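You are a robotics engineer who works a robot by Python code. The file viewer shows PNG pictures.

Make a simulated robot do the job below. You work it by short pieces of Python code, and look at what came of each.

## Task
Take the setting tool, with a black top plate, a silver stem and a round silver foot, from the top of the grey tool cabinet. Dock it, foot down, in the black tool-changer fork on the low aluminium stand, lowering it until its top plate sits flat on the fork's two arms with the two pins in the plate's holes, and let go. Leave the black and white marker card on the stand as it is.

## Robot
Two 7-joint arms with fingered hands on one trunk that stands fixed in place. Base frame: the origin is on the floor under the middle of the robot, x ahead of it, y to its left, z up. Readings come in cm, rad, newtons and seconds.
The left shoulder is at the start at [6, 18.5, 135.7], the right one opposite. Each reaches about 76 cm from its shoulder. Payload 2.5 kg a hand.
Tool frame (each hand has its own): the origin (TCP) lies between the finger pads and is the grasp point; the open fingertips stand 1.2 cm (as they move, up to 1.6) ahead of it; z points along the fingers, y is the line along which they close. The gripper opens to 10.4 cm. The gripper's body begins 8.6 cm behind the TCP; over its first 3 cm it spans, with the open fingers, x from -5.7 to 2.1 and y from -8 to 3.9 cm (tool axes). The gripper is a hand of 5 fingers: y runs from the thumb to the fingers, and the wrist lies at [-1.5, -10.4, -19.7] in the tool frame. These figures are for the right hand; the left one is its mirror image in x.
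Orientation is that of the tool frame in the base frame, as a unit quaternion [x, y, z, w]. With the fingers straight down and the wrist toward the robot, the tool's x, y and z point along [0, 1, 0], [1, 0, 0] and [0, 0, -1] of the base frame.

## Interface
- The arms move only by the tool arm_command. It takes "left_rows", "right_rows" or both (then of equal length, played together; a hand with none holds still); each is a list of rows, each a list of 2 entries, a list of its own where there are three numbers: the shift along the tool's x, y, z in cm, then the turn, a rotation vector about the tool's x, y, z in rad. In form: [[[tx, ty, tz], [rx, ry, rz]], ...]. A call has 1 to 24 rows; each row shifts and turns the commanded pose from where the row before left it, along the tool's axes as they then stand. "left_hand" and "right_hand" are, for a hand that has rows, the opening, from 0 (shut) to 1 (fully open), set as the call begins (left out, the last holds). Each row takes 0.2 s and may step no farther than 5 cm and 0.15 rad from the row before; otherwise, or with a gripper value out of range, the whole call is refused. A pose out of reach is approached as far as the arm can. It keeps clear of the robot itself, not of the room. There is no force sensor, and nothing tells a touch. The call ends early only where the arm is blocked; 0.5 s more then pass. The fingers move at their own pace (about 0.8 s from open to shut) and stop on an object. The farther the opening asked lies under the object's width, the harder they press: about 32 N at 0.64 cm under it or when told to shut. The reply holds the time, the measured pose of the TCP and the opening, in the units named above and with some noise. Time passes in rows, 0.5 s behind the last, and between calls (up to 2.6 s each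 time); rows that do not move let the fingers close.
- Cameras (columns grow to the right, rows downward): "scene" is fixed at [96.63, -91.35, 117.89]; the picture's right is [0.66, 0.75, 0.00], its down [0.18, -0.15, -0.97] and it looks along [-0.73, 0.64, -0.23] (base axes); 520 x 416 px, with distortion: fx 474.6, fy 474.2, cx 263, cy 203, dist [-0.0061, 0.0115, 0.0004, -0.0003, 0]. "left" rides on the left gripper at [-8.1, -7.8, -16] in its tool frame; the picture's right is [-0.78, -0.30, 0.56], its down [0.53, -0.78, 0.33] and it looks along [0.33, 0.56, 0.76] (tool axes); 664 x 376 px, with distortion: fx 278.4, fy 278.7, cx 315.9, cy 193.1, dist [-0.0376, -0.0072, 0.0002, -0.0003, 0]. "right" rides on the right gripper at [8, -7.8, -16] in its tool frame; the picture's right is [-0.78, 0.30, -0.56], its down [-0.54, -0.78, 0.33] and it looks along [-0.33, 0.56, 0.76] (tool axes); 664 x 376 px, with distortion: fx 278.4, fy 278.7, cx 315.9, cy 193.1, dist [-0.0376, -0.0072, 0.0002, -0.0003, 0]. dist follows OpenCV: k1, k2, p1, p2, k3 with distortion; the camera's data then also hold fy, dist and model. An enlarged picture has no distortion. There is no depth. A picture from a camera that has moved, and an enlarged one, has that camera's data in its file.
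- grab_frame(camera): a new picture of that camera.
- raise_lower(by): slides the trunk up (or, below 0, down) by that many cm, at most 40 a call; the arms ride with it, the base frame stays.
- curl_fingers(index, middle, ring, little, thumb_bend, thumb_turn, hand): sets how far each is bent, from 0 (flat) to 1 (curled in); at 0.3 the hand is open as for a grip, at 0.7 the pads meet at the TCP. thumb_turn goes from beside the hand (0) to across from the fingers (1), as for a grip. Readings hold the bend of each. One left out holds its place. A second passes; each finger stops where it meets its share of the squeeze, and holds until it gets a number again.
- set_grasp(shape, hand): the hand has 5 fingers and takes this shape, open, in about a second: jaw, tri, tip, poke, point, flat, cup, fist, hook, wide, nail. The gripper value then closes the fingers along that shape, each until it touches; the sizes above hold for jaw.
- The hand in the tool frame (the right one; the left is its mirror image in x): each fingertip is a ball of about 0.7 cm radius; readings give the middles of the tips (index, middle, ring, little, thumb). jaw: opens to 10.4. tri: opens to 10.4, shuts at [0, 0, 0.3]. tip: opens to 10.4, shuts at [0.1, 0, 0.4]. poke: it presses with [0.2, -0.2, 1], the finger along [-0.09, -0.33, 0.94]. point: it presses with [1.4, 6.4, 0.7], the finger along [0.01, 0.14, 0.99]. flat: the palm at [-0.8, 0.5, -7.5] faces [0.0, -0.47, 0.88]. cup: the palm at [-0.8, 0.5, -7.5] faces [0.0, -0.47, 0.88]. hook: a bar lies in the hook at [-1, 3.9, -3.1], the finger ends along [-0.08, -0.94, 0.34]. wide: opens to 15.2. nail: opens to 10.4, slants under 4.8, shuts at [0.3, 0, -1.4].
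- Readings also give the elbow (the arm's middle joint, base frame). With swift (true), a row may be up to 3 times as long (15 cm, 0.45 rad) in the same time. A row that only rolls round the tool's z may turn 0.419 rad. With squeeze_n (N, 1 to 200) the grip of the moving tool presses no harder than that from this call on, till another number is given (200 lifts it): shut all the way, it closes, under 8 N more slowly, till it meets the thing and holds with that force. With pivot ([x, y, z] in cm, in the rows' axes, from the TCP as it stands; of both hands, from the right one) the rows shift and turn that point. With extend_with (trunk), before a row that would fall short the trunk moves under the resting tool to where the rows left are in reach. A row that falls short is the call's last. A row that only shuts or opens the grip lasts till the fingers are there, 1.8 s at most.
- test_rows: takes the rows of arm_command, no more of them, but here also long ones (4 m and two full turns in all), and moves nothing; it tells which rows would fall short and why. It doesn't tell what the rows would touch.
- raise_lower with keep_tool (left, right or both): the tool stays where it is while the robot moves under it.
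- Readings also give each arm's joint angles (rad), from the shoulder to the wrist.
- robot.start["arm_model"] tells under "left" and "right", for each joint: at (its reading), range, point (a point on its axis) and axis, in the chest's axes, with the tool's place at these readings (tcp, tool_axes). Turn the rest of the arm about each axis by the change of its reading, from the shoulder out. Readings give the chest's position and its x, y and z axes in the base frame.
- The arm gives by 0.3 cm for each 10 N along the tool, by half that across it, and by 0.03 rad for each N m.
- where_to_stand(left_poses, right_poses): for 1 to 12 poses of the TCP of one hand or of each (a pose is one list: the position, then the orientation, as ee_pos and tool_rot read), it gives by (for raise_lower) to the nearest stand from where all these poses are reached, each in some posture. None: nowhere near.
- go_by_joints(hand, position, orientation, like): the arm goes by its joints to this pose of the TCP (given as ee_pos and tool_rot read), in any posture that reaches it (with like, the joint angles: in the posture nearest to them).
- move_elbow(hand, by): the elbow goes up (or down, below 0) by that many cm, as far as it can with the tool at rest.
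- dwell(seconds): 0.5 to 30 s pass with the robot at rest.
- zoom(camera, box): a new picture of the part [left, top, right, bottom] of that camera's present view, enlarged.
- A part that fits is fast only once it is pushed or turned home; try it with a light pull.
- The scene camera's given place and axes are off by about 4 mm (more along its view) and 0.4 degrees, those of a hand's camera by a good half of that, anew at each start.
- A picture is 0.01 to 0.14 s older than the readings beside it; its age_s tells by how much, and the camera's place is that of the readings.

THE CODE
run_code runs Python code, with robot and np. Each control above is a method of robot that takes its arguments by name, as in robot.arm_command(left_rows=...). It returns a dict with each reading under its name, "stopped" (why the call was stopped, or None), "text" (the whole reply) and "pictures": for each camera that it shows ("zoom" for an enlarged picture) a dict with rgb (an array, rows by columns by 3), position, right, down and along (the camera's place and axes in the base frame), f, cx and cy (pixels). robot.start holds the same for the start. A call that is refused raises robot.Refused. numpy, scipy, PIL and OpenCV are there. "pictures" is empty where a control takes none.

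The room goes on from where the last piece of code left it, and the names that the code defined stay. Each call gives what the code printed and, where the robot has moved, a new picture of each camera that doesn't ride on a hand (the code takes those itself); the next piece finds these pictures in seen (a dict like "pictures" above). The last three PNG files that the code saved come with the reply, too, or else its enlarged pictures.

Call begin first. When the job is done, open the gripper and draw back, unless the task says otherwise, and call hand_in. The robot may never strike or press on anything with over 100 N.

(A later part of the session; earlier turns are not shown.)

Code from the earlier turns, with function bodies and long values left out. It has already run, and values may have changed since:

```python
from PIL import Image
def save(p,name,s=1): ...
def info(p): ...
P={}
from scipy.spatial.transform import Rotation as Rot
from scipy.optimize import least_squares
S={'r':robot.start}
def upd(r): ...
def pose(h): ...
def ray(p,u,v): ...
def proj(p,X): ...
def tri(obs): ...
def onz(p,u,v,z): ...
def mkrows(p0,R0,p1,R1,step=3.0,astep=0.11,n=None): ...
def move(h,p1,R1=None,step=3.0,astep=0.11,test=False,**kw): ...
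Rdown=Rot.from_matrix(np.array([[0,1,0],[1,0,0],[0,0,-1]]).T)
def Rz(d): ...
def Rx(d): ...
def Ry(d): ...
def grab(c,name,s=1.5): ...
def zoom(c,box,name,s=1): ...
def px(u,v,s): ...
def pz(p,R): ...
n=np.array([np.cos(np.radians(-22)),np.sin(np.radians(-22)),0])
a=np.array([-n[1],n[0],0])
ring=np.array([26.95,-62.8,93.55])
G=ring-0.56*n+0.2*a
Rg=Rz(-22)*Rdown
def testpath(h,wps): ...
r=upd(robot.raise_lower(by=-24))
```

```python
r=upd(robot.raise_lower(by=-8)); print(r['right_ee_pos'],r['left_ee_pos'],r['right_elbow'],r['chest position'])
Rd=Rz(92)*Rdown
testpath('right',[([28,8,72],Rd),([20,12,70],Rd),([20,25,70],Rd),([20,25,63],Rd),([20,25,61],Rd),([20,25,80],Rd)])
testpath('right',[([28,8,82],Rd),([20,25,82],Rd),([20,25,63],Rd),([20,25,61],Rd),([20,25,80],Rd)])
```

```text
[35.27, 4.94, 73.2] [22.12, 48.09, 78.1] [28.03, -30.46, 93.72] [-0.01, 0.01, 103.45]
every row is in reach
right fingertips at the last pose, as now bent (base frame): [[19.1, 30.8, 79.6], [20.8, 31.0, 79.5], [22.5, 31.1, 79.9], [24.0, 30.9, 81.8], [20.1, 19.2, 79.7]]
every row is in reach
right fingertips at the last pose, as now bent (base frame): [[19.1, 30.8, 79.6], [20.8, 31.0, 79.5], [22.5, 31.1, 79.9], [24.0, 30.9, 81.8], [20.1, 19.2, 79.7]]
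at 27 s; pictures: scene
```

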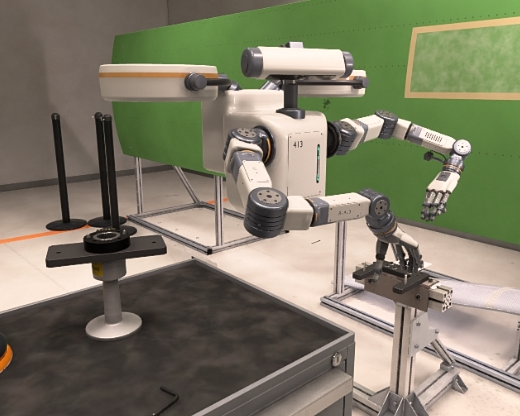

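```python
move('right',[28,8,74],Rd)
move('right',[20,14,72],Rd)
robot.dwell(seconds=1)
p=grab('right','r3'); c=proj(p,[20,28,62.4])[0]; print(c)
zoom('right',[c[0]-110,c[1]-70,c[0]+110,c[1]+70],'zr3',1.5)
```

```text
right at [27.94  8.06 73.8 ] err [-0.06  0.06 -0.2 ] rot err [ 0.002 -0.004  0.001] w 10.38 elbow [28.72, -28.07, 92.57] chest z 103.45
right at [20.08 13.86 72.24] err [ 0.08 -0.14  0.24] rot err [-0.004  0.004 -0.001] w 10.38 elbow [28.59, -21.55, 88.89] chest z 103.45
[306.521 161.66 ]
at 30 s; pictures: scene, r3.png, zr3.png
```

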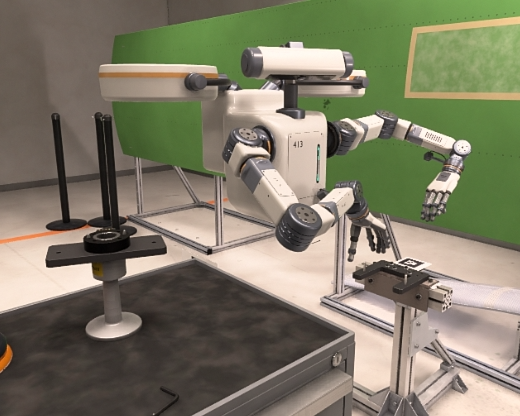

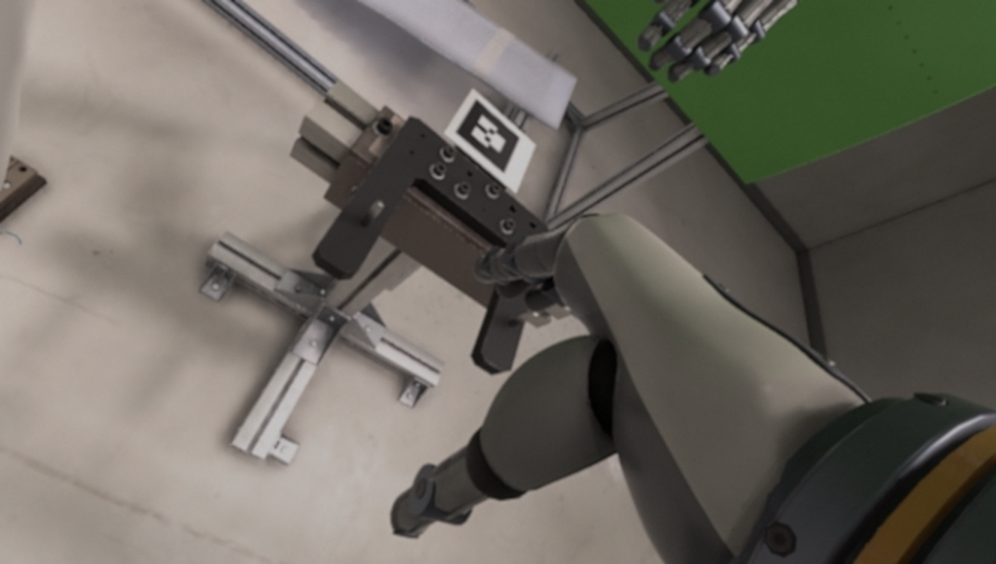

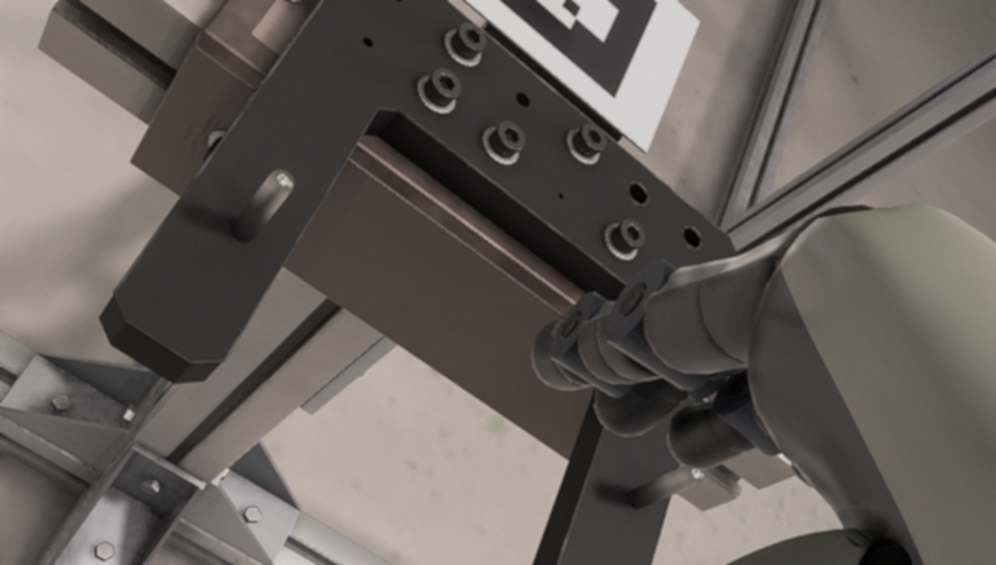

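```python
move('right',[19,19,69.5],Rd)
robot.dwell(seconds=1)
p=grab('right','r4'); c=proj(p,[20,28,62.4])[0]; print(c)
zoom('right',[c[0]-135,c[1]-70,c[0]+115,c[1]+90],'zr4',1.5)
move('right',[20,24.5,69],Rd)
robot.dwell(seconds=1)
p=grab('right','r5'); c=proj(p,[20,28,62.4])[0]; print(c)
zoom('right',[c[0]-135,c[1]-70,c[0]+115,c[1]+90],'zr5',1.5)
p=grab('left','l3'); print(proj(p,[20,25,63])*1.5)
```

```text
right at [18.78 19.07 69.41] err [-0.22  0.07 -0.09] rot err [-0.002 -0.002  0.003] w 10.38 elbow [27.25, -16.43, 86.73] chest z 103.45
[311.456 190.895]
right at [20.24 24.3  68.95] err [ 0.24 -0.2  -0.05] rot err [-0.002 -0.     0.003] w 10.38 elbow [26.65, -11.61, 87.41] chest z 103.42
[285.998 225.371]
[[508.235 185.335]]
at 34 s; pictures: scene, r5.png, zr5.png, l3.png
```

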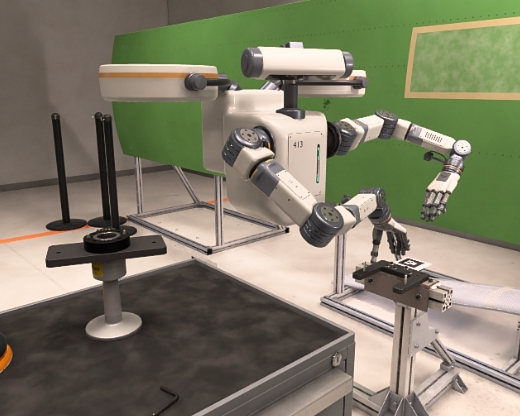

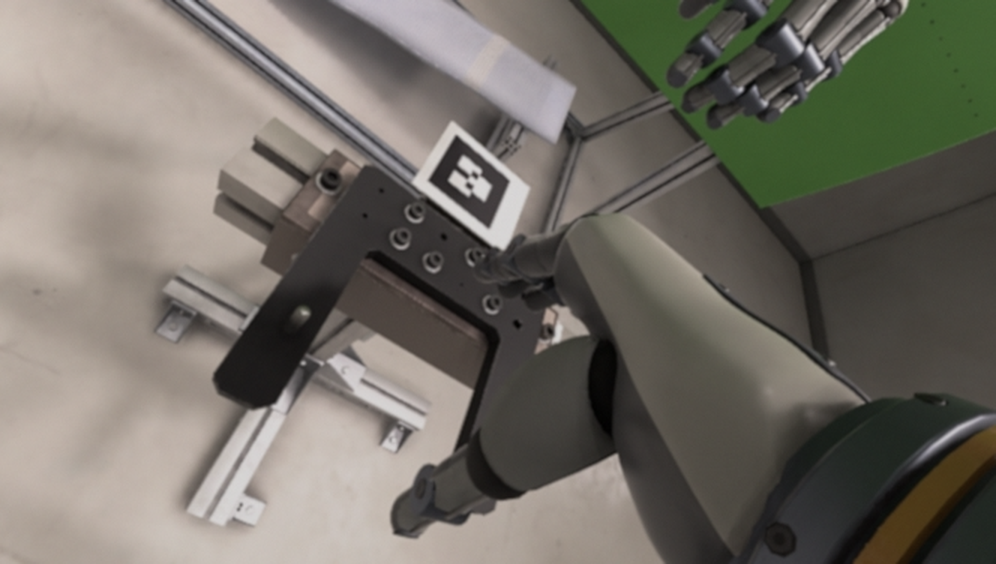

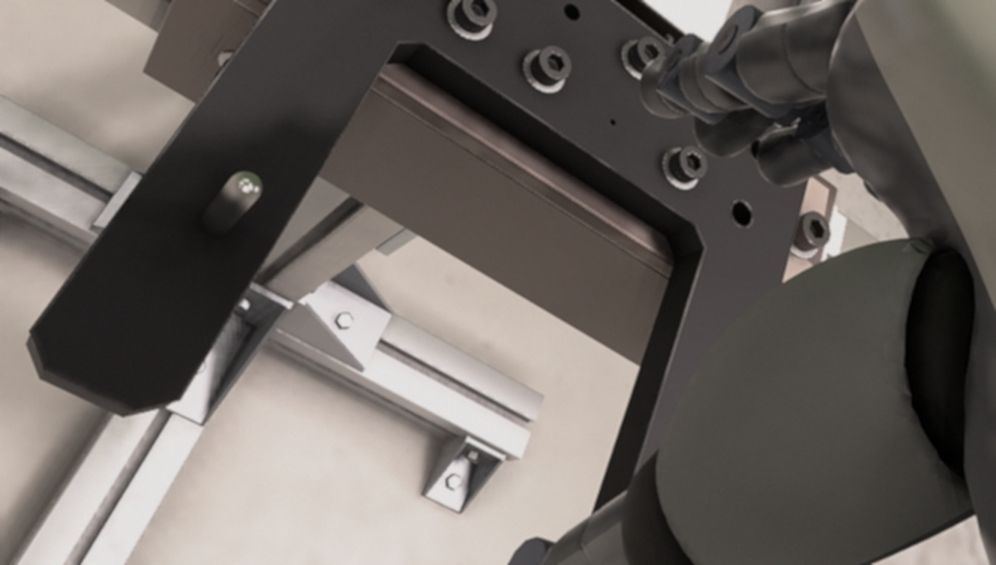

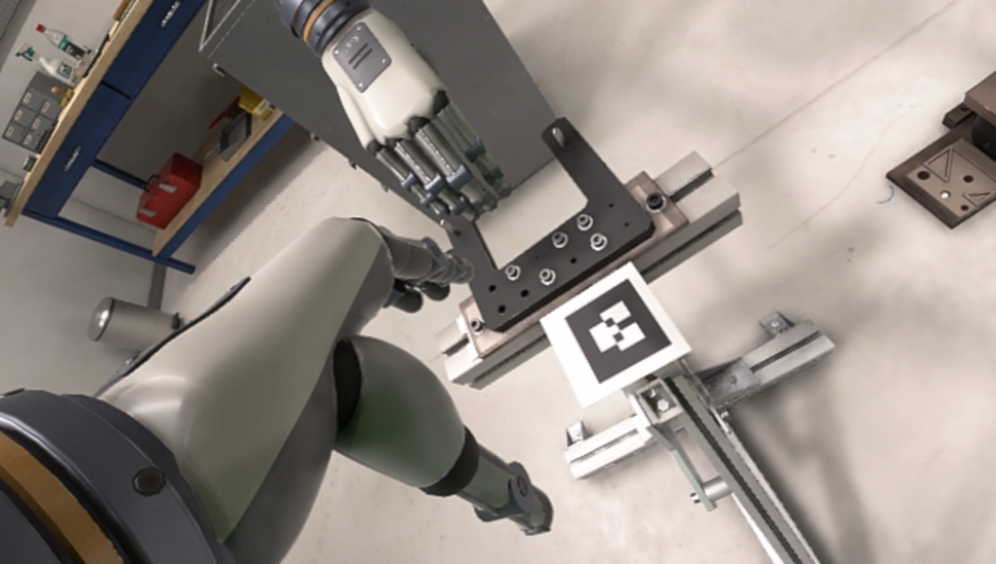

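```python
move('right',[20,14,73],Rd)
testpath('left',[([32,46,80],Rz(-90)*Rdown),([40,36,78],Rz(-90)*Rdown)])
move('left',[32,46,80],Rz(-90)*Rdown)
move('left',[40,36,78],Rz(-90)*Rdown)
robot.dwell(seconds=1)
p=grab('left','l4'); c=proj(p,[20,30,62.4])[0]; print(c)
zoom('left',[c[0]-150,c[1]-110,c[0]+150,c[1]+110],'zl4',1.5)
save(P['zr4'],'zr4.png',1.5)
```

```text
right at [19.87 14.19 72.98] err [-0.13  0.19 -0.02] rot err [ 0.004 -0.002 -0.007] w 10.38 elbow [28.14, -21.1, 87.76] chest z 103.42
every row is in reach
left fingertips at the last pose, as now bent (base frame): [[39.4, 30.2, 77.8], [41.1, 30.1, 77.7], [42.8, 30.0, 78.1], [44.3, 30.3, 80.0], [40.0, 41.9, 77.9]]
left at [31.92 46.12 80.08] err [-0.08  0.12  0.08] rot err [ 0.    -0.002 -0.   ] w 10.36 elbow [10.36, 45.05, 102.01] chest z 103.42
left at [40.01 35.84 78.18] err [ 0.01 -0.16  0.18] rot err [ 0.    -0.002 -0.   ] w 10.36 elbow [15.71, 43.35, 99.65] chest z 103.42
[539.067 130.461]
Traceback (most recent call last):
  File "code19", line 8, in <module>
    zoom('left',[c[0]-150,c[1]-110,c[0]+150,c[1]+110],'zl4',1.5)
    ~~~~^^^^^^^^^^^^^^^^^^^^^^^^^^^^^^^^^^^^^^^^^^^^^^^^^^^^^^^^
  File "code3", line 61, in zoom
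    r=robot.zoom(camera=c,box=[int(round(b)) for b in box]); P[name]=r['pictures']['zoom']; save(P[name],name+'.png',s); return P[name]
Refused: 689 is not a number from 0 to 664
at 39 s; pictures: scene, l4.png
```

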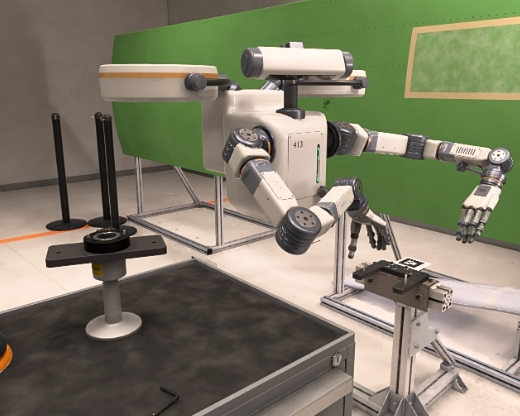

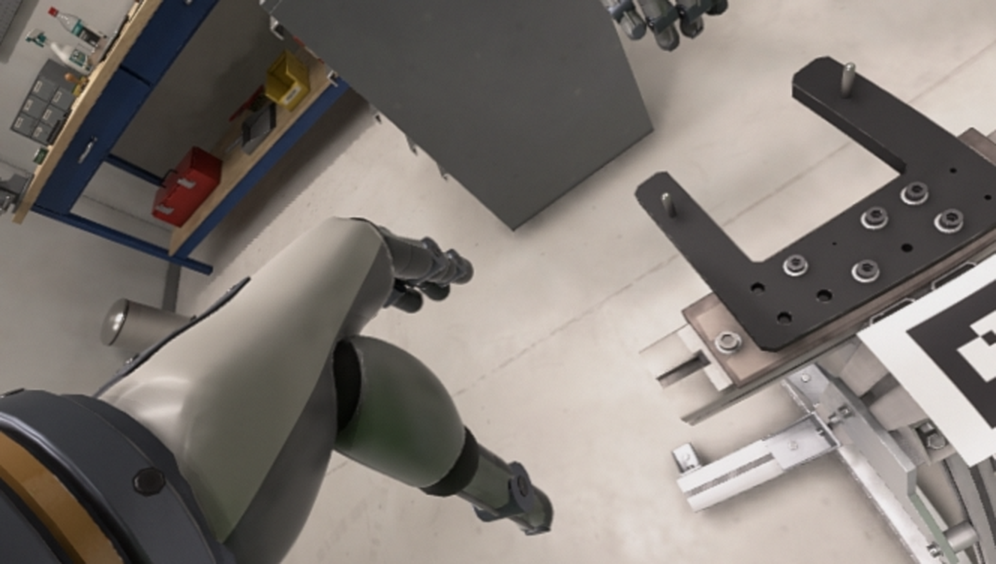

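```python
zoom('left',[400,25,664,235],'zl4',2)
zoom('left',[410,95,520,157],'zl4b',1.5)
save(P['zr4'],'zr4.png',1.5)
```

```text
at 39 s; pictures: zl4.png, zl4b.png, zr4.png
```

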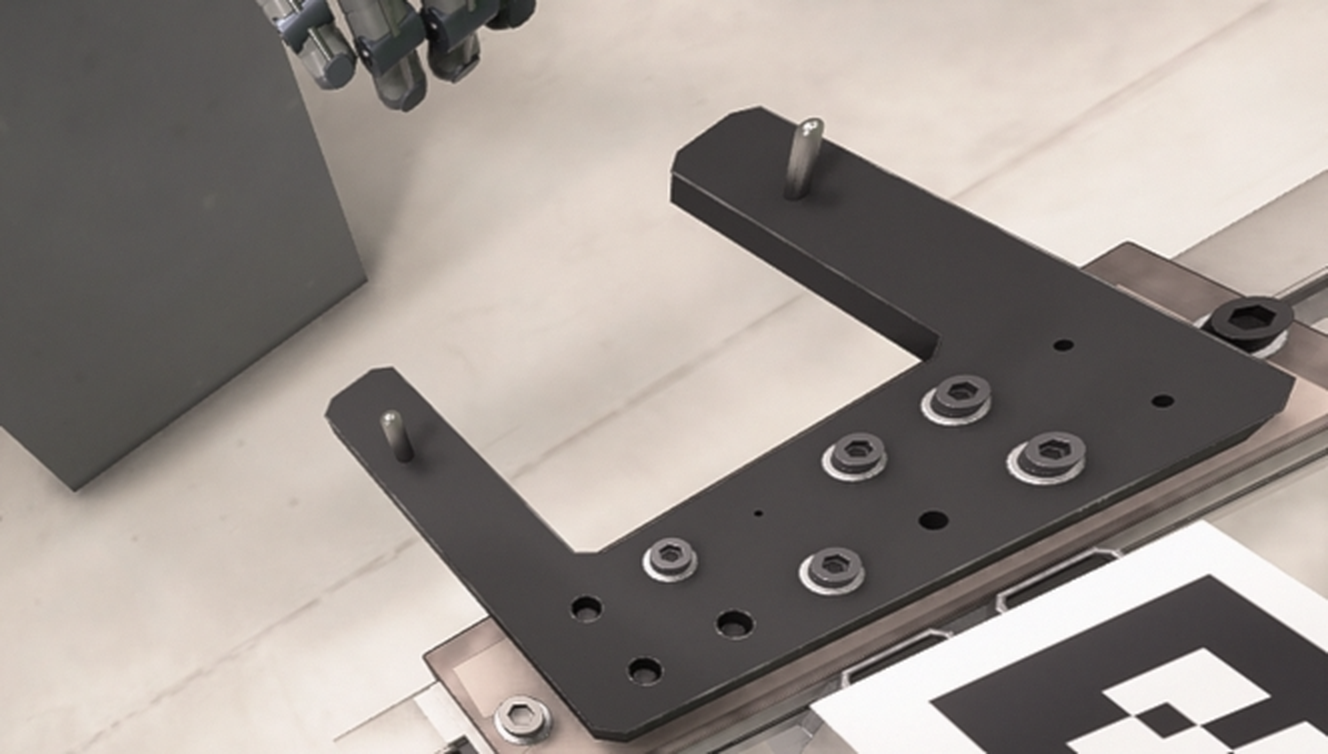

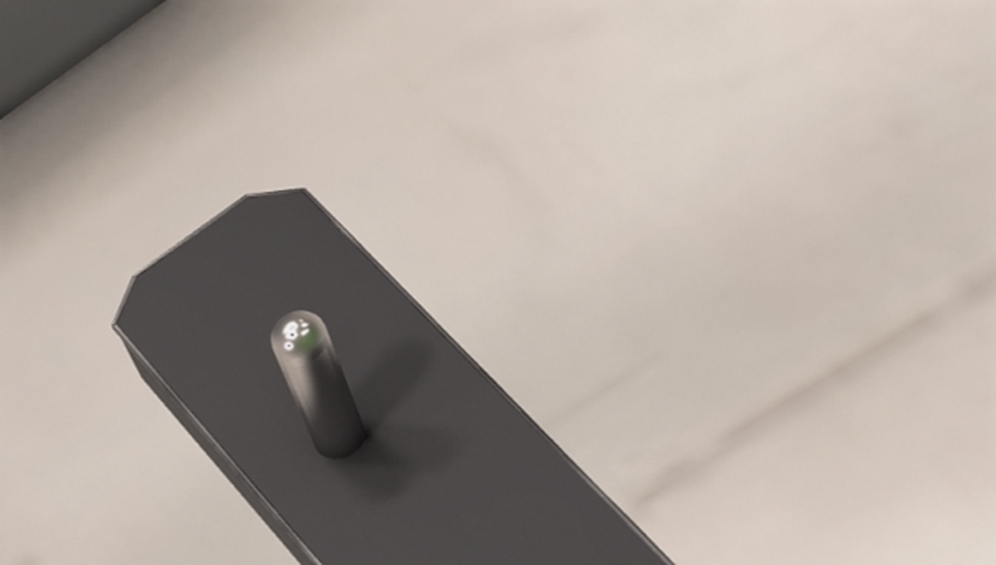

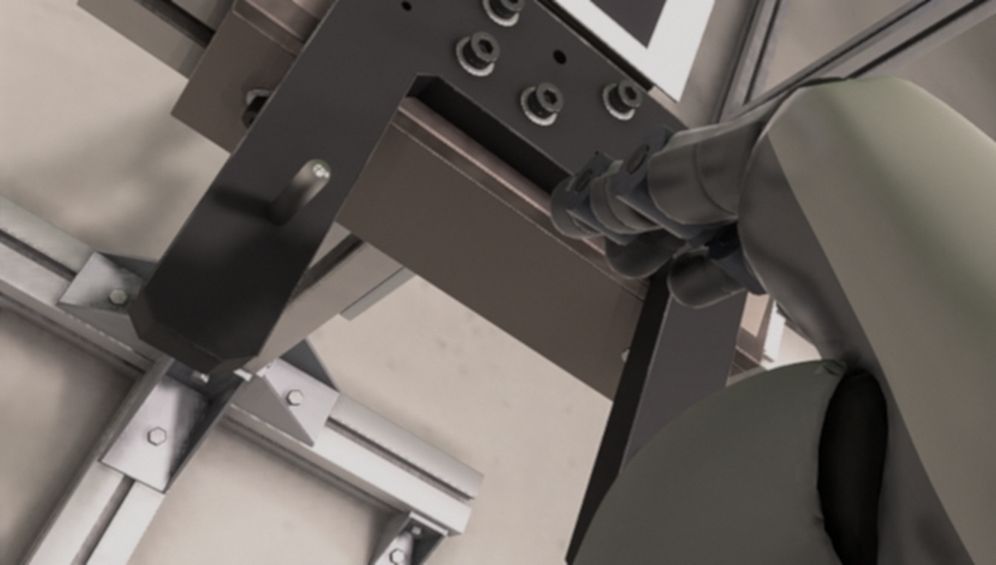

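```python
OBS={
'zf2':('scene',2,dict(Aball=(198,210),Bball=(683,363),Abase=(194,308),Bbase=(678,466),h1=(380,228),h2=(431,205),h3=(599,257),h4=(636,308),h5=(776,311),h6=(819,365),h7=(868,339),b1=(466,229),b2=(516,205),b3=(550,254),b4=(687,258),b5=(728,309),m1=(705,160),m2=(905,215),m3=(781,272),m4=(586,214))),
'zl4':('left',2,dict(Aball=(811,129),Abase=(796,191),Bball=(391,420),Bbase=(404,455),h1=(1063,345),h2=(1162,401),h3=(933,520),h4=(758,513),h5=(734,624),h6=(586,609),h7=(645,671),b1=(964,391),b2=(1057,449),b3=(859,450),b4=(834,565),b5=(672,554),m4=(1209,575),m3=(929,702))),
'zl2':('left',1.5,dict(Aball=(500,109),Abase=(515,126),Bball=(236,276),Bbase=(258,287),h1=(627,293),h2=(663,346),h3=(544,408),h4=(458,384),h5=(433,466),h6=(353,440),h7=(380,493),b1=(568,322),b2=(603,376),b3=(510,353),b4=(485,437),b5=(401,411),m4=(671,468),m3=(527,538))),
'zr3':('right',1.5,dict(Aball=(281,182),Abase=(244,231),Bball=(692,477),Bbase=(636,498),h1=(368,42),h3=(523,100),h4=(561,196),h5=(639,193),h7=(692,237),b1=(445,84),b2=(471,38),b3=(510,136),b4=(592,138),b5=(631,234),m3=(614,95))),
'zr4':('right',1.5,dict(Aball=(316,174),Abase=(282,212),h1=(406,6),h3=(560,57),b1=(484,47),b3=(548,97),b4=(628,95),m3=(647,47))),
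'zr5':('right',1.5,dict(Aball=(245,189),Abase=(220,219),h3=(572,12),h4=(613,122),h6=(741,213),b1=(479,10),b3=(553,64),b5=(690,162))),
'zr1':('right',1.5,dict(T1=(333,291),Tring=(548,226),Tg1=(573,353),Tg5=(618,334),Tb1=(482,186),Tb2=(527,296),Tb3=(610,264),Tb4=(567,160))),
'zr2':('right',1.5,dict(T1=(313,223),T2=(683,292),Tring=(543,257),Tg1=(520,375),Tg5=(575,382),Tb1=(493,192),Tb2=(494,303),Tb3=(593,319),Tb4=(589,214))),
'zt2':('scene',2,dict(T1=(818,174),T2=(205,240),Tring=(516,133),Tg1=(550,87),Tg5=(468,94),Tb1=(598,149),Tb2=(588,106),Tb3=(432,121),Tb4=(436,164))),
}
def adj(p,d):
    # d: 6-vector in the camera's own axes (shift cm, turn rad)
    M=np.array([p['right'],p['down'],p['along']]).T
    U,_,Vt=np.linalg.svd(M);M=U@Vt
    q=dict(p); q['position']=np.array(p['position'])+M@d[:3]
    M2=M@Rot.from_rotvec(d[3:]).as_matrix(); q['right'],q['down'],q['along']=M2.T
    return q
def bundle(OBS):
    names=sorted({k for o in OBS.values() for k in o[2]})
    X0=[]
    for k in names: X0.append(tri([(P[i],*px(*o[2][k],o[1])) for i,o in OBS.items() if k in o[2]])[0])
    cams=['scene','left','right']; ims=list(OBS)
    def unpack(x):
        return dict(zip(names,x[:3*len(names)].reshape(-1,3))),dict(zip(cams,x[3*len(names):3*len(names)+18].reshape(3,6))),dict(zip(ims,x[3*len(names)+18:].reshape(-1,6)))
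    def res(x,show=False):
        X,C,I=unpack(x);out=[]
        for i,(c,s,o) in OBS.items():
            q=adj(P[i],C[c]+I[i]); e=proj(q,[X[k] for k in o])-np.array([px(*v,s) for v in o.values()])
            if show: print(i,'rms',np.sqrt((e**2).mean()).round(2),'worst',list(o)[np.argmax(np.abs(e).max(1))],np.abs(e).max().round(2),I[i])
            out+=list(e.ravel()/0.6)
            out+=list(I[i]/(np.array([.07]*3+[.002]*3) if c!='scene' else 1e-4))
        out+=list(C['scene']/np.array([.3,.3,.6,.005,.005,.005]))
        for c in cams[1:]: out+=list(C[c]/np.array([.17,.17,.3,.003,.003,.003]))
        return np.array(out)
    x0=np.r_[np.ravel(X0),np.zeros(18+6*len(ims))]
    s=least_squares(res,x0,loss='soft_l1',f_scale=2,x_scale='jac'); res(s.x,True)
    return unpack(s.x)
X,C,I=bundle(OBS)
for k,v in X.items(): print(k,v)
print(C)
print('pins',np.linalg.norm(X['Aball']-X['Bball']),np.linalg.norm(X['Abase']-X['Bbase']),'holes',np.linalg.norm(X['T1']-X['T2']))
```

```text
zf2 rms 0.47 worst Abase 1.08 [-0.  0. -0. -0.  0. -0.]
zl4 rms 0.28 worst b1 0.8 [ 0.001  0.007  0.007 -0.    -0.     0.001]
zl2 rms 0.66 worst m3 1.44 [-0.004 -0.033  0.006  0.     0.    -0.002]
zr3 rms 0.54 worst m3 1.38 [-0.021 -0.011  0.012 -0.     0.     0.   ]
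zr4 rms 0.35 worst Aball 0.66 [-0.013 -0.068  0.02   0.    -0.001  0.   ]
zr5 rms 0.53 worst Abase 1.51 [ 0.056  0.047 -0.017 -0.001  0.    -0.001]
zr1 rms 0.22 worst Tb1 0.44 [-0.026  0.007 -0.008 -0.    -0.001 -0.   ]
zr2 rms 0.27 worst Tb1 0.45 [ 0.025  0.004  0.011 -0.     0.001  0.   ]
zt2 rms 0.21 worst Tb3 0.57 [ 0. -0.  0.  0.  0.  0.]
Aball [13.112 24.396 64.539]
Abase [13.154 24.433 61.865]
Bball [27.44  24.85  64.527]
Bbase [27.471 24.876 61.85 ]
T1 [ 29.967 -56.431  93.37 ]
T2 [ 24.629 -69.782  93.338]
Tb1 [ 29.35  -61.921  95.079]
Tb2 [ 25.898 -60.562  95.071]
Tb3 [ 24.519 -64.025  95.056]
Tb4 [ 27.952 -65.36   95.095]
Tg1 [ 23.569 -60.558  95.053]
Tg5 [ 22.813 -62.423  95.066]
Tring [ 26.919 -62.925  95.107]
b1 [15.542 33.238 62.469]
b2 [15.429 35.76  62.476]
b3 [18.201 33.275 62.473]
b4 [20.793 35.833 62.455]
b5 [23.526 33.369 62.477]
h1 [12.9   33.156 61.784]
h2 [12.832 35.653 61.793]
h3 [18.149 35.774 61.806]
h4 [20.893 33.303 61.801]
h5 [23.481 35.893 61.815]
h6 [26.241 33.406 61.802]
h7 [26.133 35.951 61.808]
m1 [ 89.549 -79.266 112.834]
m2 [ 88.789 -76.843 111.849]
m3 [21.297 39.84  61.233]
m4 [15.121 39.731 61.156]
{'scene': array([-0.038,  0.048, -0.416, -0.004,  0.003,  0.001]), 'left': array([-0.017, -0.165,  0.256,  0.   ,  0.   , -0.001]), 'right': array([ 0.112, -0.104,  0.428, -0.003, -0.002, -0.002])}
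pins 14.33422614326104 14.324224040530712 holes 14.379008772322248
at 39 s; pictures: none, as the robot has not moved
```

```python
X.pop('m1');X.pop('m2')
for o in OBS.values():
    o[2].pop('m1',None);o[2].pop('m2',None)
move('right',[28,8,74],Rd)
move('right',[35,5,74],Rz(85)*Rdown)
r=upd(robot.raise_lower(by=30)); print(r['right_ee_pos'],r['left_ee_pos'],r['chest position'])
ya=-21.8
n=np.array([np.cos(np.radians(ya)),np.sin(np.radians(ya)),0]); a=np.array([-n[1],n[0],0])
ring=np.array([26.92,-62.93,93.35]); G=ring-0.56*n+0.2*a; Rg=Rz(ya)*Rdown
for p,y in [([42,-15,105],50),([40,-40,105],10),(G+[0,0,10],ya),(G+[0,0,5],ya)]:
    r=move('right',p,Rz(y)*Rdown); print(r['right_joint angles'])
robot.dwell(seconds=1)
p=grab('right','r6'); c=proj(p,ring)[0]
zoom('right',[c[0]-130,c[1]-90,c[0]+130,min(376,c[1]+110)],'zr6',1.5)
zoom('scene',[40,170,175,300],'zt3',2)
```

```text
right at [28.22  7.92 74.04] err [ 0.22 -0.08  0.04] rot err [ 0.004 -0.002  0.003] w 10.38 elbow [28.35, -28.66, 91.34] chest z 103.42
right at [34.67  5.1  74.  ] err [-0.33  0.1   0.  ] rot err [-0.004  0.008 -0.005] w 10.38 elbow [27.66, -30.0, 92.32] chest z 103.42
[34.74, 5.11, 104.0] [40.05, 35.86, 108.08] [-0.01, 0.04, 133.35]
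right at [ 42.14 -14.95 104.79] err [ 0.14  0.05 -0.21] rot err [0.003 0.003 0.002] w 10.38 elbow [17.87, -41.9, 126.72] chest z 133.49
[1.011, 1.121, -1.236, 1.988, 1.316, -0.86, -0.049]
right at [ 39.8  -39.94 105.2 ] err [-0.2   0.06  0.2 ] rot err [ 0.005 -0.004 -0.   ] w 10.38 elbow [5.58, -45.38, 134.73] chest z 133.49
[0.833, 1.681, -1.216, 1.838, 1.543, -0.534, 0.005]
right at [ 26.67 -62.56 103.34] err [ 0.196 -0.024 -0.01 ] rot err [-0.004 -0.008  0.005] w 10.38 elbow [-0.45, -44.85, 135.61] chest z 133.68
[1.168, 1.897, -1.787, 1.333, 2.293, -0.428, -0.618]
right at [ 26.47 -62.53  98.53] err [-0.004  0.006  0.18 ] rot err [-0.004  0.007 -0.004] w 10.38 elbow [1.34, -45.04, 133.6] chest z 133.69
[1.335, 1.801, -2.079, 1.243, 2.492, -0.335, -0.801]
at 53 s; pictures: scene, r6.png, zr6.png, zt3.png
```

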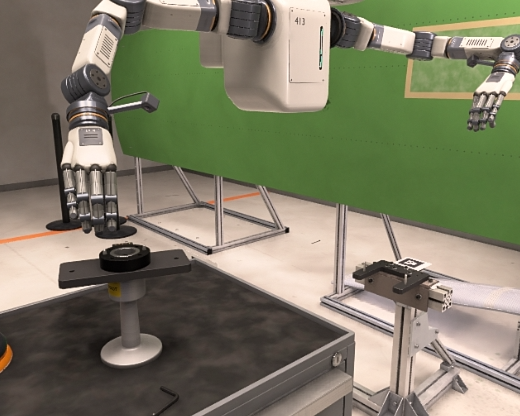

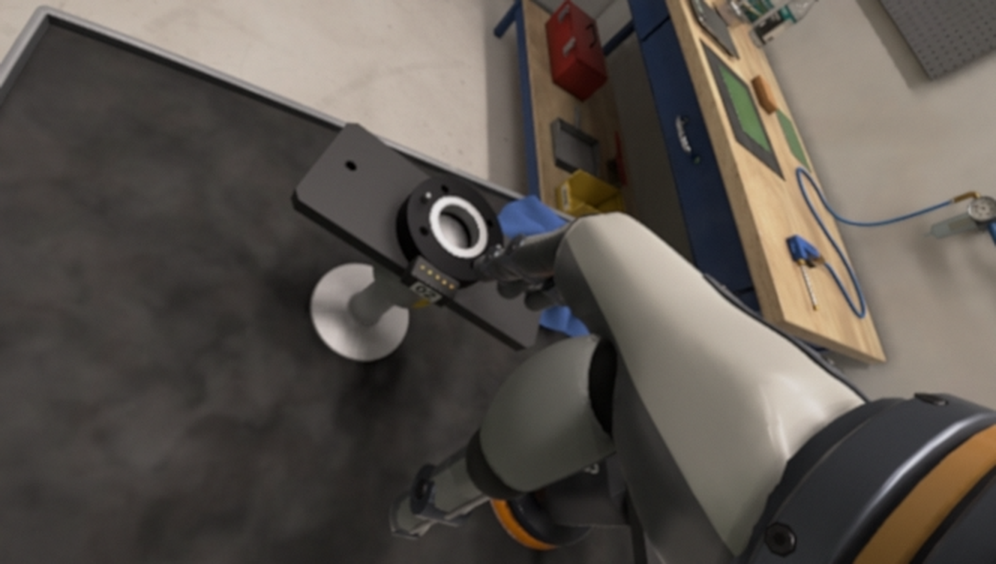

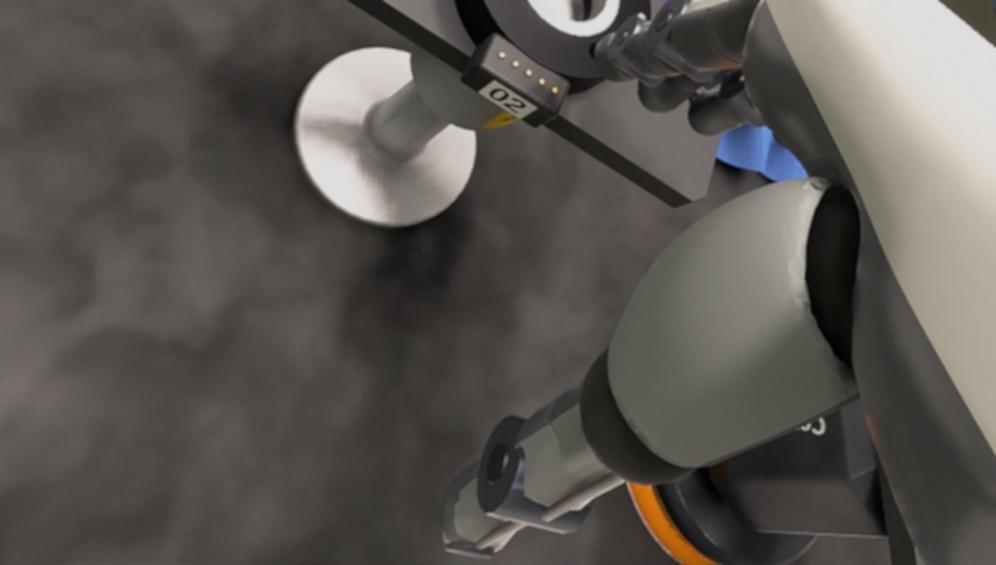

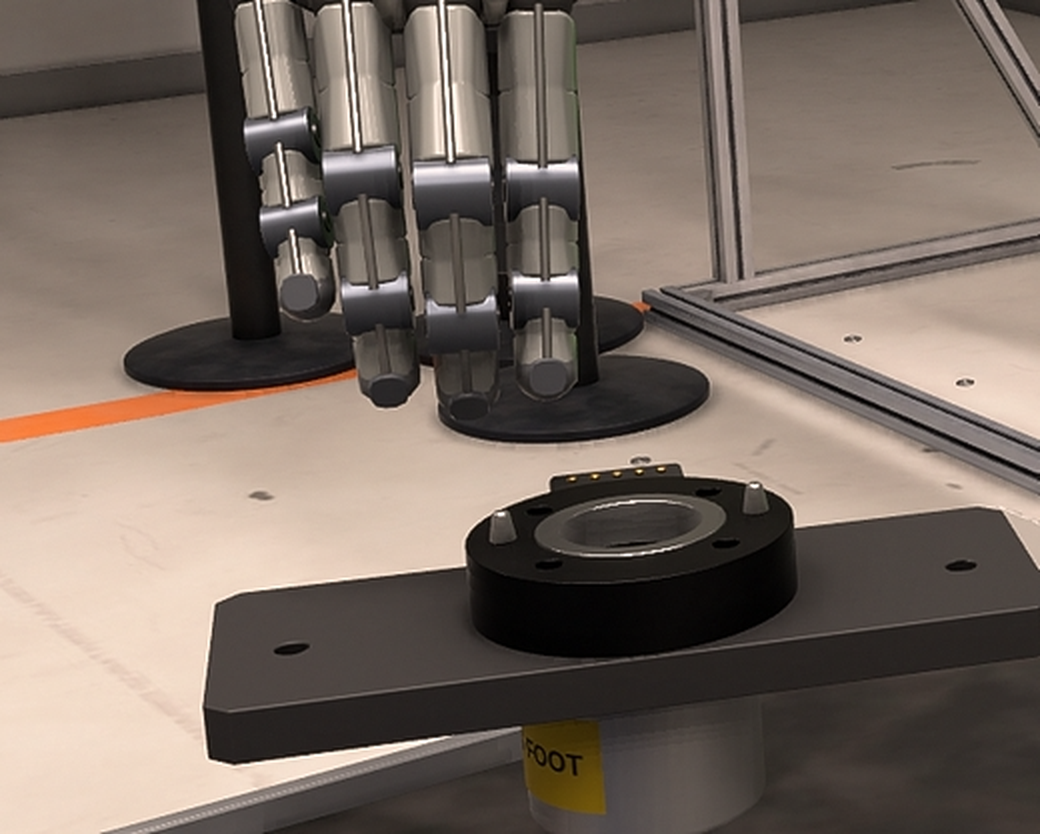

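```python
robot.dwell(seconds=2)
p=grab('scene','s1',2)
d=np.abs(P['s1']['rgb'].astype(float)-P['s0']['rgb'].astype(float)).mean(2)
Image.fromarray(np.clip(d*4,0,255).astype(np.uint8)).resize((1040,832)).save('diff.png')
zoom('right',[180,70,380,250],'zr7',1.5)
zoom('scene',[52,235,200,375],'zt4',2)
```

```text
at 55 s; pictures: scene, diff.png, zr7.png, zt4.png
```

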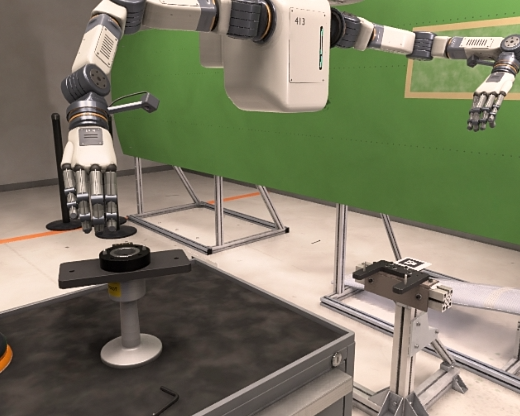

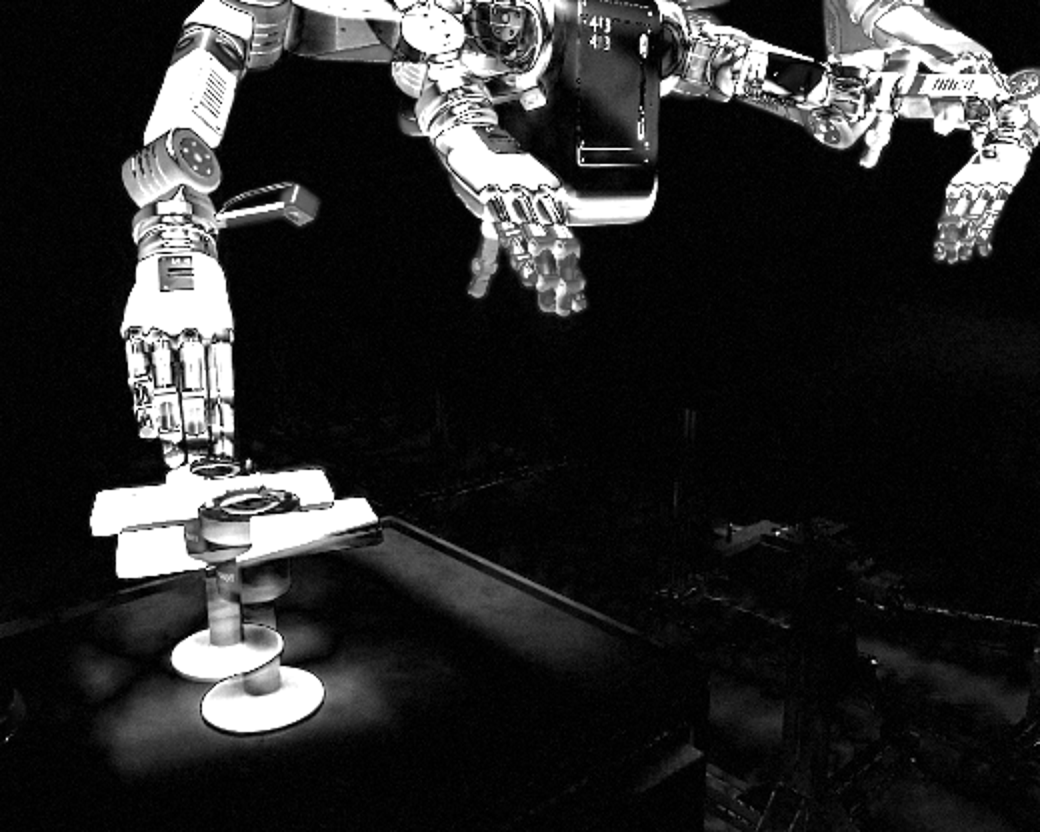

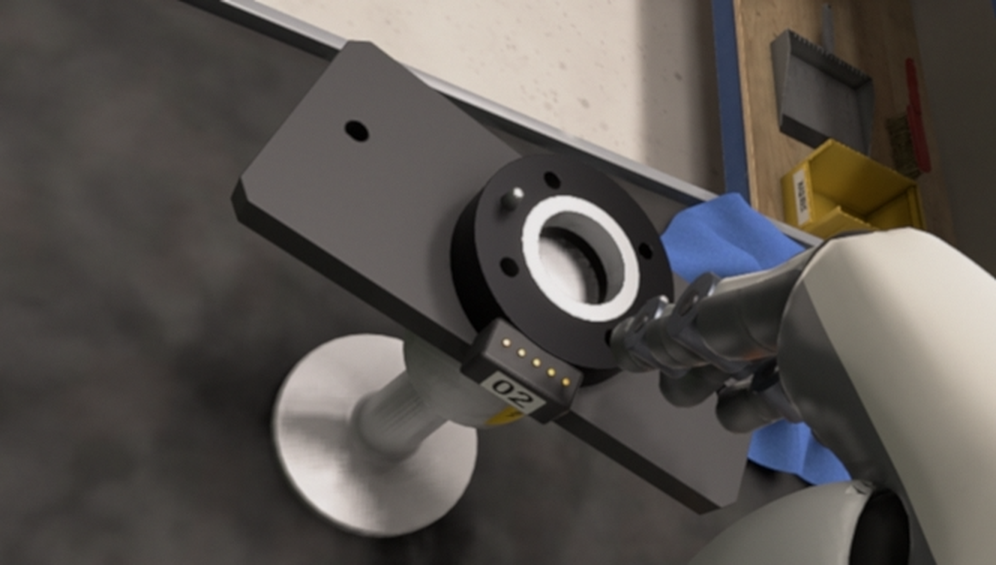

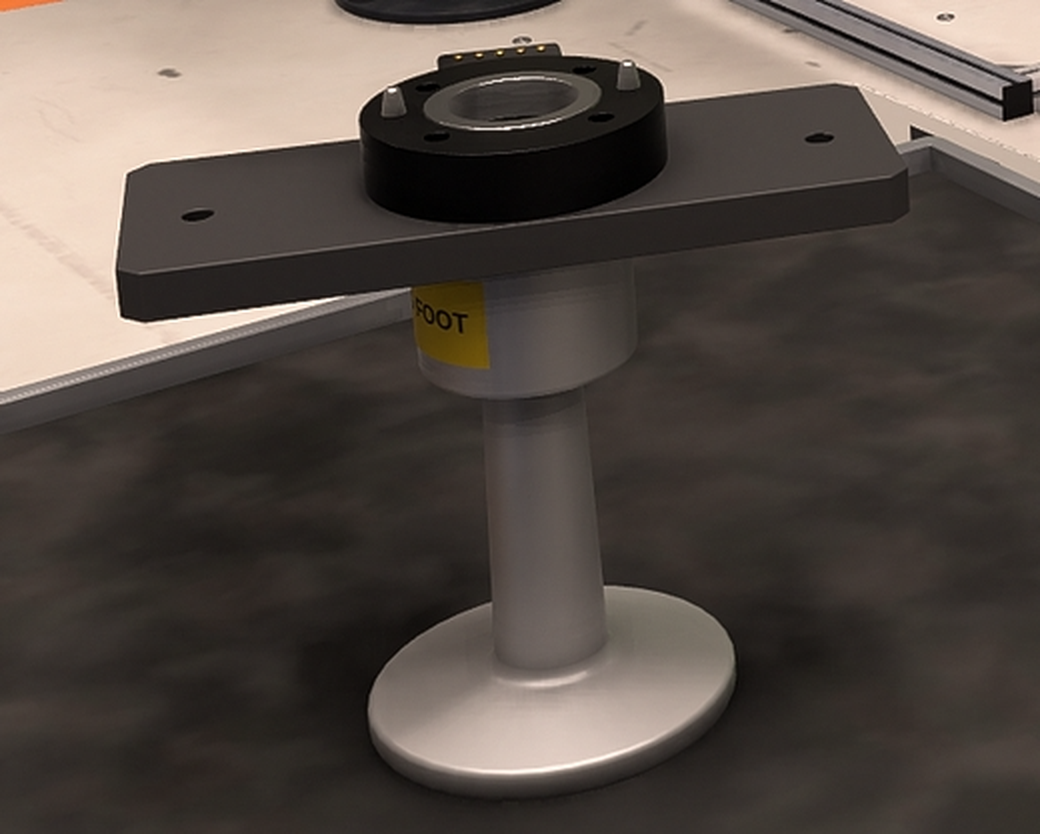

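```python
def cal(name,c): return adj(P[name],C[c])
a_=dict(U1=(357,131),Uring=(581,258),Ug1=(506,342),Ug5=(566,382),Ub1=(552,180),Ub2=(509,267),Ub4=(645,250))
b_=dict(U1=(819,137),U2=(198,215),Uring=(513,101),Ug1=(541,48),Ug5=(459,56),Ub1=(600,118),Ub2=(584,70),Ub4=(436,136),Ub3=(428,88))
U={}
for k in a_:
    U[k],e=tri([(cal('zr7','right'),*px(*a_[k],1.5)),(cal('zt4','scene'),*px(*b_[k],2))]); print(k,U[k],e)
zt=U['U1'][2]
U['U2']=onz(cal('zt4','scene'),*px(*b_['U2'],2),zt); print(U['U2'],np.linalg.norm(U['U1']-U['U2']))
a=(U['U1']-U['U2']);a/=np.linalg.norm(a); n=np.array([a[1],-a[0],0]); ya=np.degrees(np.arctan2(n[1],n[0]));print('yaw',ya)
ring=np.r_[U['Uring'][:2],zt]
def loc(Xw): return np.array([(Xw-ring)@a,(Xw-ring)@n,Xw[2]-zt])
print('holes',loc(U['U1']),loc(U['U2']))
q=cal('zr7','right')
for k,(u,v,z) in dict(c_far1=(372,42,0),c_far0=(348,42,0),c_near0=(241,180,0),c_near1=(247,200,0),c_near2=(718,507,0),c_near3=(737,502,0),conn_t1=(482,357,1.7),conn_t2=(569,410,1.7),conn_t3=(498,319,1.7)).items(): print(k,loc(onz(q,*px(u,v,1.5),zt+z)))
q=cal('zt4','scene')
for k,(u,v,z) in dict(f1=(138,275,0),f2=(896,177,0),f0=(116,270,0),f3=(907,168,0),k1=(146,164,0),k2=(833,84,0)).items(): print(k,loc(onz(q,*px(u,v,2),zt+z)))
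f1=onz(q,*px(138,275,2),zt)
for dz in [.9,1,1.1,1.2]: print(dz,proj(q,f1-[0,0,dz])*2)
for dz in [13,13.5,14,14.5]: print(dz,proj(q,ring-[0,0,dz])*2)
```

```text
U1 [ 38.821 -57.693  93.398] [0.063 0.063]
Uring [ 35.878 -64.216  95.111] [0.035 0.035]
Ug1 [ 32.531 -61.871  95.077] [0.043 0.043]
Ug5 [ 31.786 -63.731  95.1  ] [0.059 0.059]
Ub1 [ 38.274 -63.185  95.083] [0.039 0.039]
Ub2 [ 34.84  -61.862  95.084] [0.046 0.046]
Ub4 [ 36.946 -66.61   95.109] [0.024 0.024]
[ 33.819 -71.058  93.398] 14.270689827350123
yaw -20.522248102900324
holes [7.141 0.47  0.   ] [-7.13  0.47  0.  ]
c_far1 [8.156 3.637 0.   ]
c_far0 [8.674 3.046 0.   ]
c_near0 [ 8.676 -3.106  0.   ]
c_near1 [ 8.282 -3.521  0.   ]
c_near2 [-8.181 -3.713  0.   ]
c_near3 [-8.867 -3.154  0.   ]
conn_t1 [ 1.405 -4.778  1.7  ]
conn_t2 [-1.426 -4.715  1.7  ]
conn_t3 [ 1.451 -3.487  1.7  ]
f1 [-8.319  3.733  0.   ]
f2 [8.407 3.826 0.   ]
f0 [-8.778  3.263  0.   ]
f3 [8.782 3.333 0.   ]
k1 [-8.337 -3.484  0.   ]
k2 [ 8.297 -3.361  0.   ]
0.9 [[141.663 312.78 ]]
1 [[142.124 317.016]]
1.1 [[142.584 321.25 ]]
1.2 [[143.044 325.481]]
13 [[551.878 654.186]]
13.5 [[553.196 672.05 ]]
14 [[554.511 689.855]]
14.5 [[555.821 707.6  ]]
at 55 s; pictures: none, as the robot has not moved
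```

```python
ya=-21.2
n=np.array([np.cos(np.radians(ya)),np.sin(np.radians(ya)),0]); a=np.array([-n[1],n[0],0]); Rg=Rz(ya)*Rdown
p,R=pose('right'); move('right',p+[0,0,3],Rg)
G=ring-0.75*n+0.2*a
move('right',G+[0,0,7],Rg)
r=upd(robot.set_grasp(shape='tri',hand='right')); print(r['right_width'],r['right_fingertips'],r['right_bend'])
Z=[[[0,0,0],[0,0,0]]]
for o in [0.85,0.76,0.62,1.0]:
    r=upd(robot.arm_command(right_rows=Z*3,right_hand=o)); print(o,r['right_width'],r['right_fingertips'],r['right_bend'])
    if o==0.76: zoom('scene',[60,170,210,300],'zt5',2); grab('right','r8')
print(r['right_joint angles'])
```

```text
right at [ 26.34 -62.7  101.55] err [-0.13 -0.17  0.02] rot err [ 0.002  0.001 -0.005] w 10.38 elbow [0.28, -44.94, 135.19] chest z 133.68
right at [ 35.07 -63.64 100.22] err [-0.181  0.118 -0.178] rot err [0.006 0.002 0.003] w 10.38 elbow [8.73, -45.36, 131.98] chest z 133.68
10.2 [[0.93, 5.78, 0.35], [-0.9, 5.92, 0.34], [-2.47, -0.62, -5.17], [-3.7, -0.92, -5.71], [0.03, -5.84, 0.19]] [0.31, 0.3, 0.93, 0.93, 0.3, 0.97]
0.85 8.97 [[0.88, 4.94, 0.51], [-0.76, 5.04, 0.45], [-2.48, -0.65, -5.64], [-3.55, -0.8, -6.2], [0.02, -4.93, 0.47]] [0.37, 0.37, 0.95, 0.96, 0.35, 0.98]
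0.76 7.3 [[0.92, 4.22, 0.41], [-0.94, 4.18, 0.44], [-2.53, -0.67, -5.69], [-3.58, -0.88, -6.35], [0.11, -3.95, 0.44]] [0.42, 0.43, 0.96, 0.97, 0.41, 0.99]
0.62 6.53 [[0.89, 3.87, 0.37], [-0.9, 4.01, 0.38], [-2.46, -0.69, -5.54], [-3.77, -0.8, -6.18], [0.03, -3.98, 0.34]] [0.45, 0.45, 0.95, 0.96, 0.45, 0.99]
1.0 9.59 [[0.87, 5.81, 0.31], [-0.86, 5.82, 0.39], [-2.46, -0.69, -5.54], [-3.77, -0.8, -6.18], [0.04, -5.84, 0.04]] [0.3, 0.3, 0.95, 0.96, 0.35, 0.97]
[1.229, 1.543, -1.873, 0.962, 2.407, -0.469, -0.653]
at 67 s; pictures: scene, zt5.png, r8.png
```

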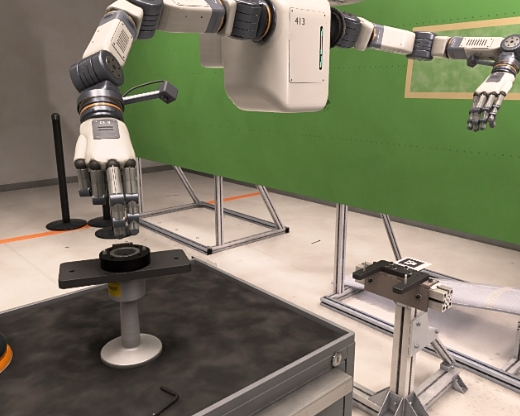

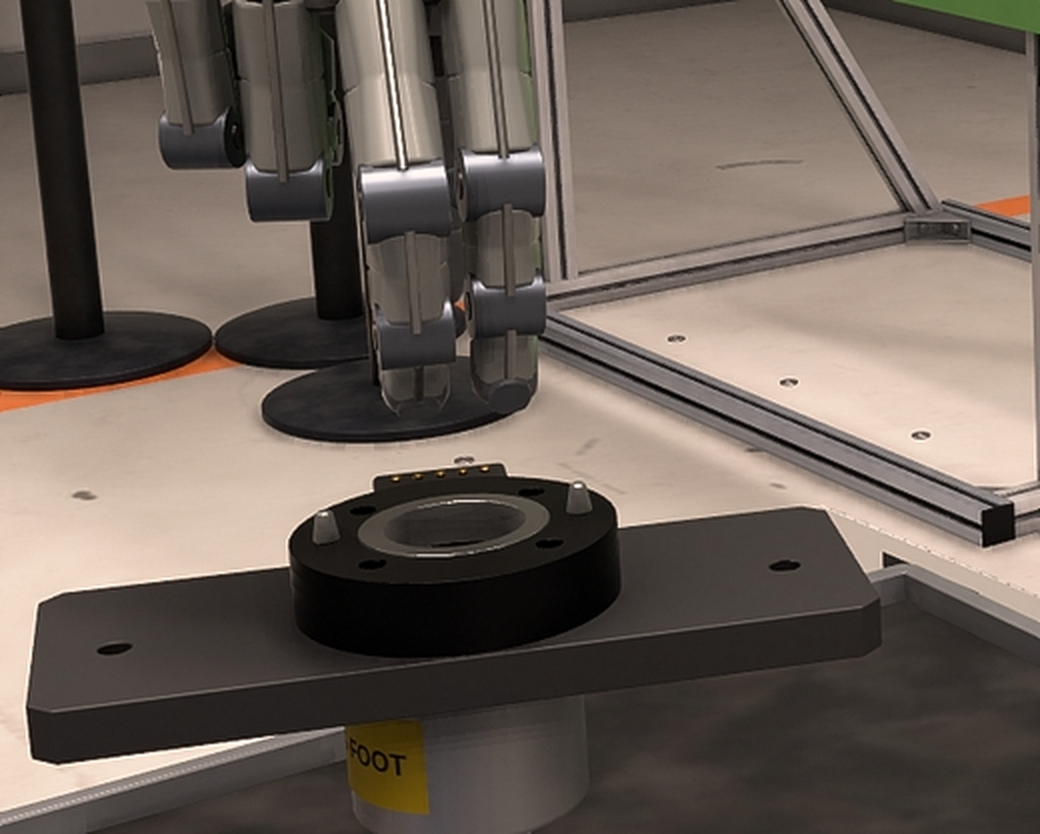

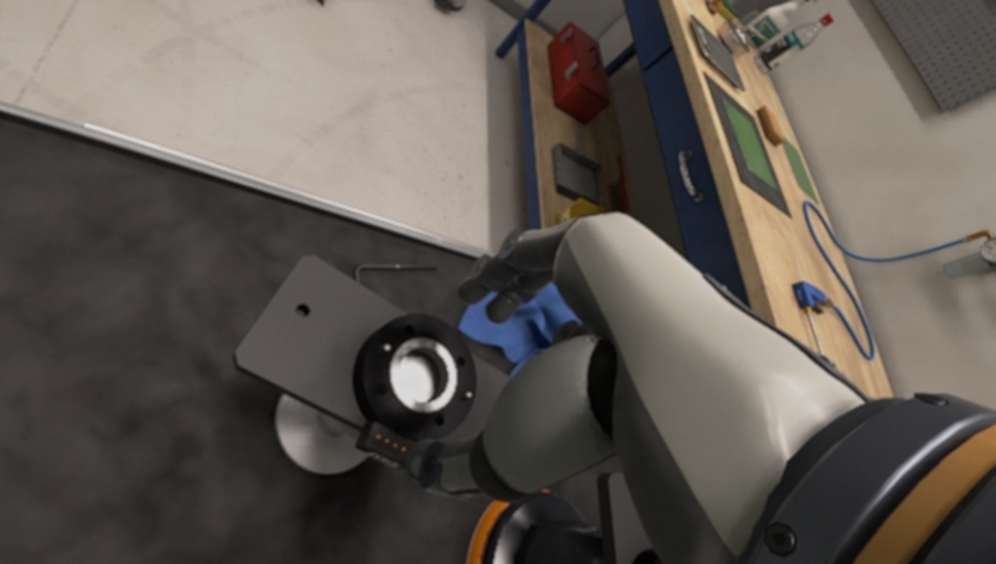

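```python
def avg(h,k=4,show=False):
    ps=[];qs=[]
    for i in range(k):
        upd(robot.dwell(seconds=0.5)); p,R=pose(h); ps.append(p);qs.append(R.as_quat())
    if show: print(np.array(ps),(Rot.from_quat(qs)*Rot.from_quat(qs).mean().inv()).as_rotvec())
    return np.mean(ps,0),Rot.from_quat(qs).mean()
p,R=avg('right',6,True)
def rel(h,dp,dR=None,R0=None,n=None,step=1.0,astep=0.05,**kw):
    # shift (base frame) and turn (base frame) of the commanded pose
    if R0 is None: R0=pose(h)[1]
    if dR is None: dR=Rot.identity()
    rows=mkrows(np.zeros(3),R0,np.array(dp,float),dR*R0,step,astep,n)
    r=upd(robot.arm_command(**{h+'_rows':rows},**kw))
    if r['stopped']: print('STOP',r['stopped'])
    return r
def fine(h,p1,R1,k=4,**kw):
    p,R=avg(h,k); r=rel(h,np.array(p1)-p,R1*R.inv(),R,**kw); p,R=avg(h,k)
    print(h,'at',p,'err',p-np.array(p1),'rot err',(R*R1.inv()).as_rotvec(),'w',S['r'][h+'_width'],'chest',S['r']['chest position']); return p,R
G=ring-0.75*n
r=upd(robot.raise_lower(by=-3))
fine('right',G+[0,0,3.8],Rg)
print(S['r']['right_fingertips'])
grab('right','r9'); zoom('scene',[60,190,210,320],'zt6',2)
```

```text
[[ 35.05 -63.65 100.22]
 [ 35.05 -63.65 100.22]
 [ 35.05 -63.65 100.22]
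 [ 35.05 -63.65 100.22]
 [ 35.05 -63.65 100.22]
 [ 35.05 -63.65 100.22]] [[ 0. -0.  0.]
 [ 0. -0.  0.]
 [ 0. -0.  0.]
 [ 0. -0.  0.]
 [ 0. -0.  0.]
 [ 0. -0.  0.]]
right at [ 35.17  -63.828  97.148] err [-0.008  0.117 -0.05 ] rot err [0.004 0.001 0.005] w 9.59 chest [-0.06, 0.01, 130.63]
[[0.87, 5.81, 0.31], [-0.86, 5.82, 0.39], [-2.46, -0.69, -5.54], [-3.77, -0.8, -6.18], [0.04, -5.84, 0.04]]
at 79 s; pictures: scene, r9.png, zt6.png
```

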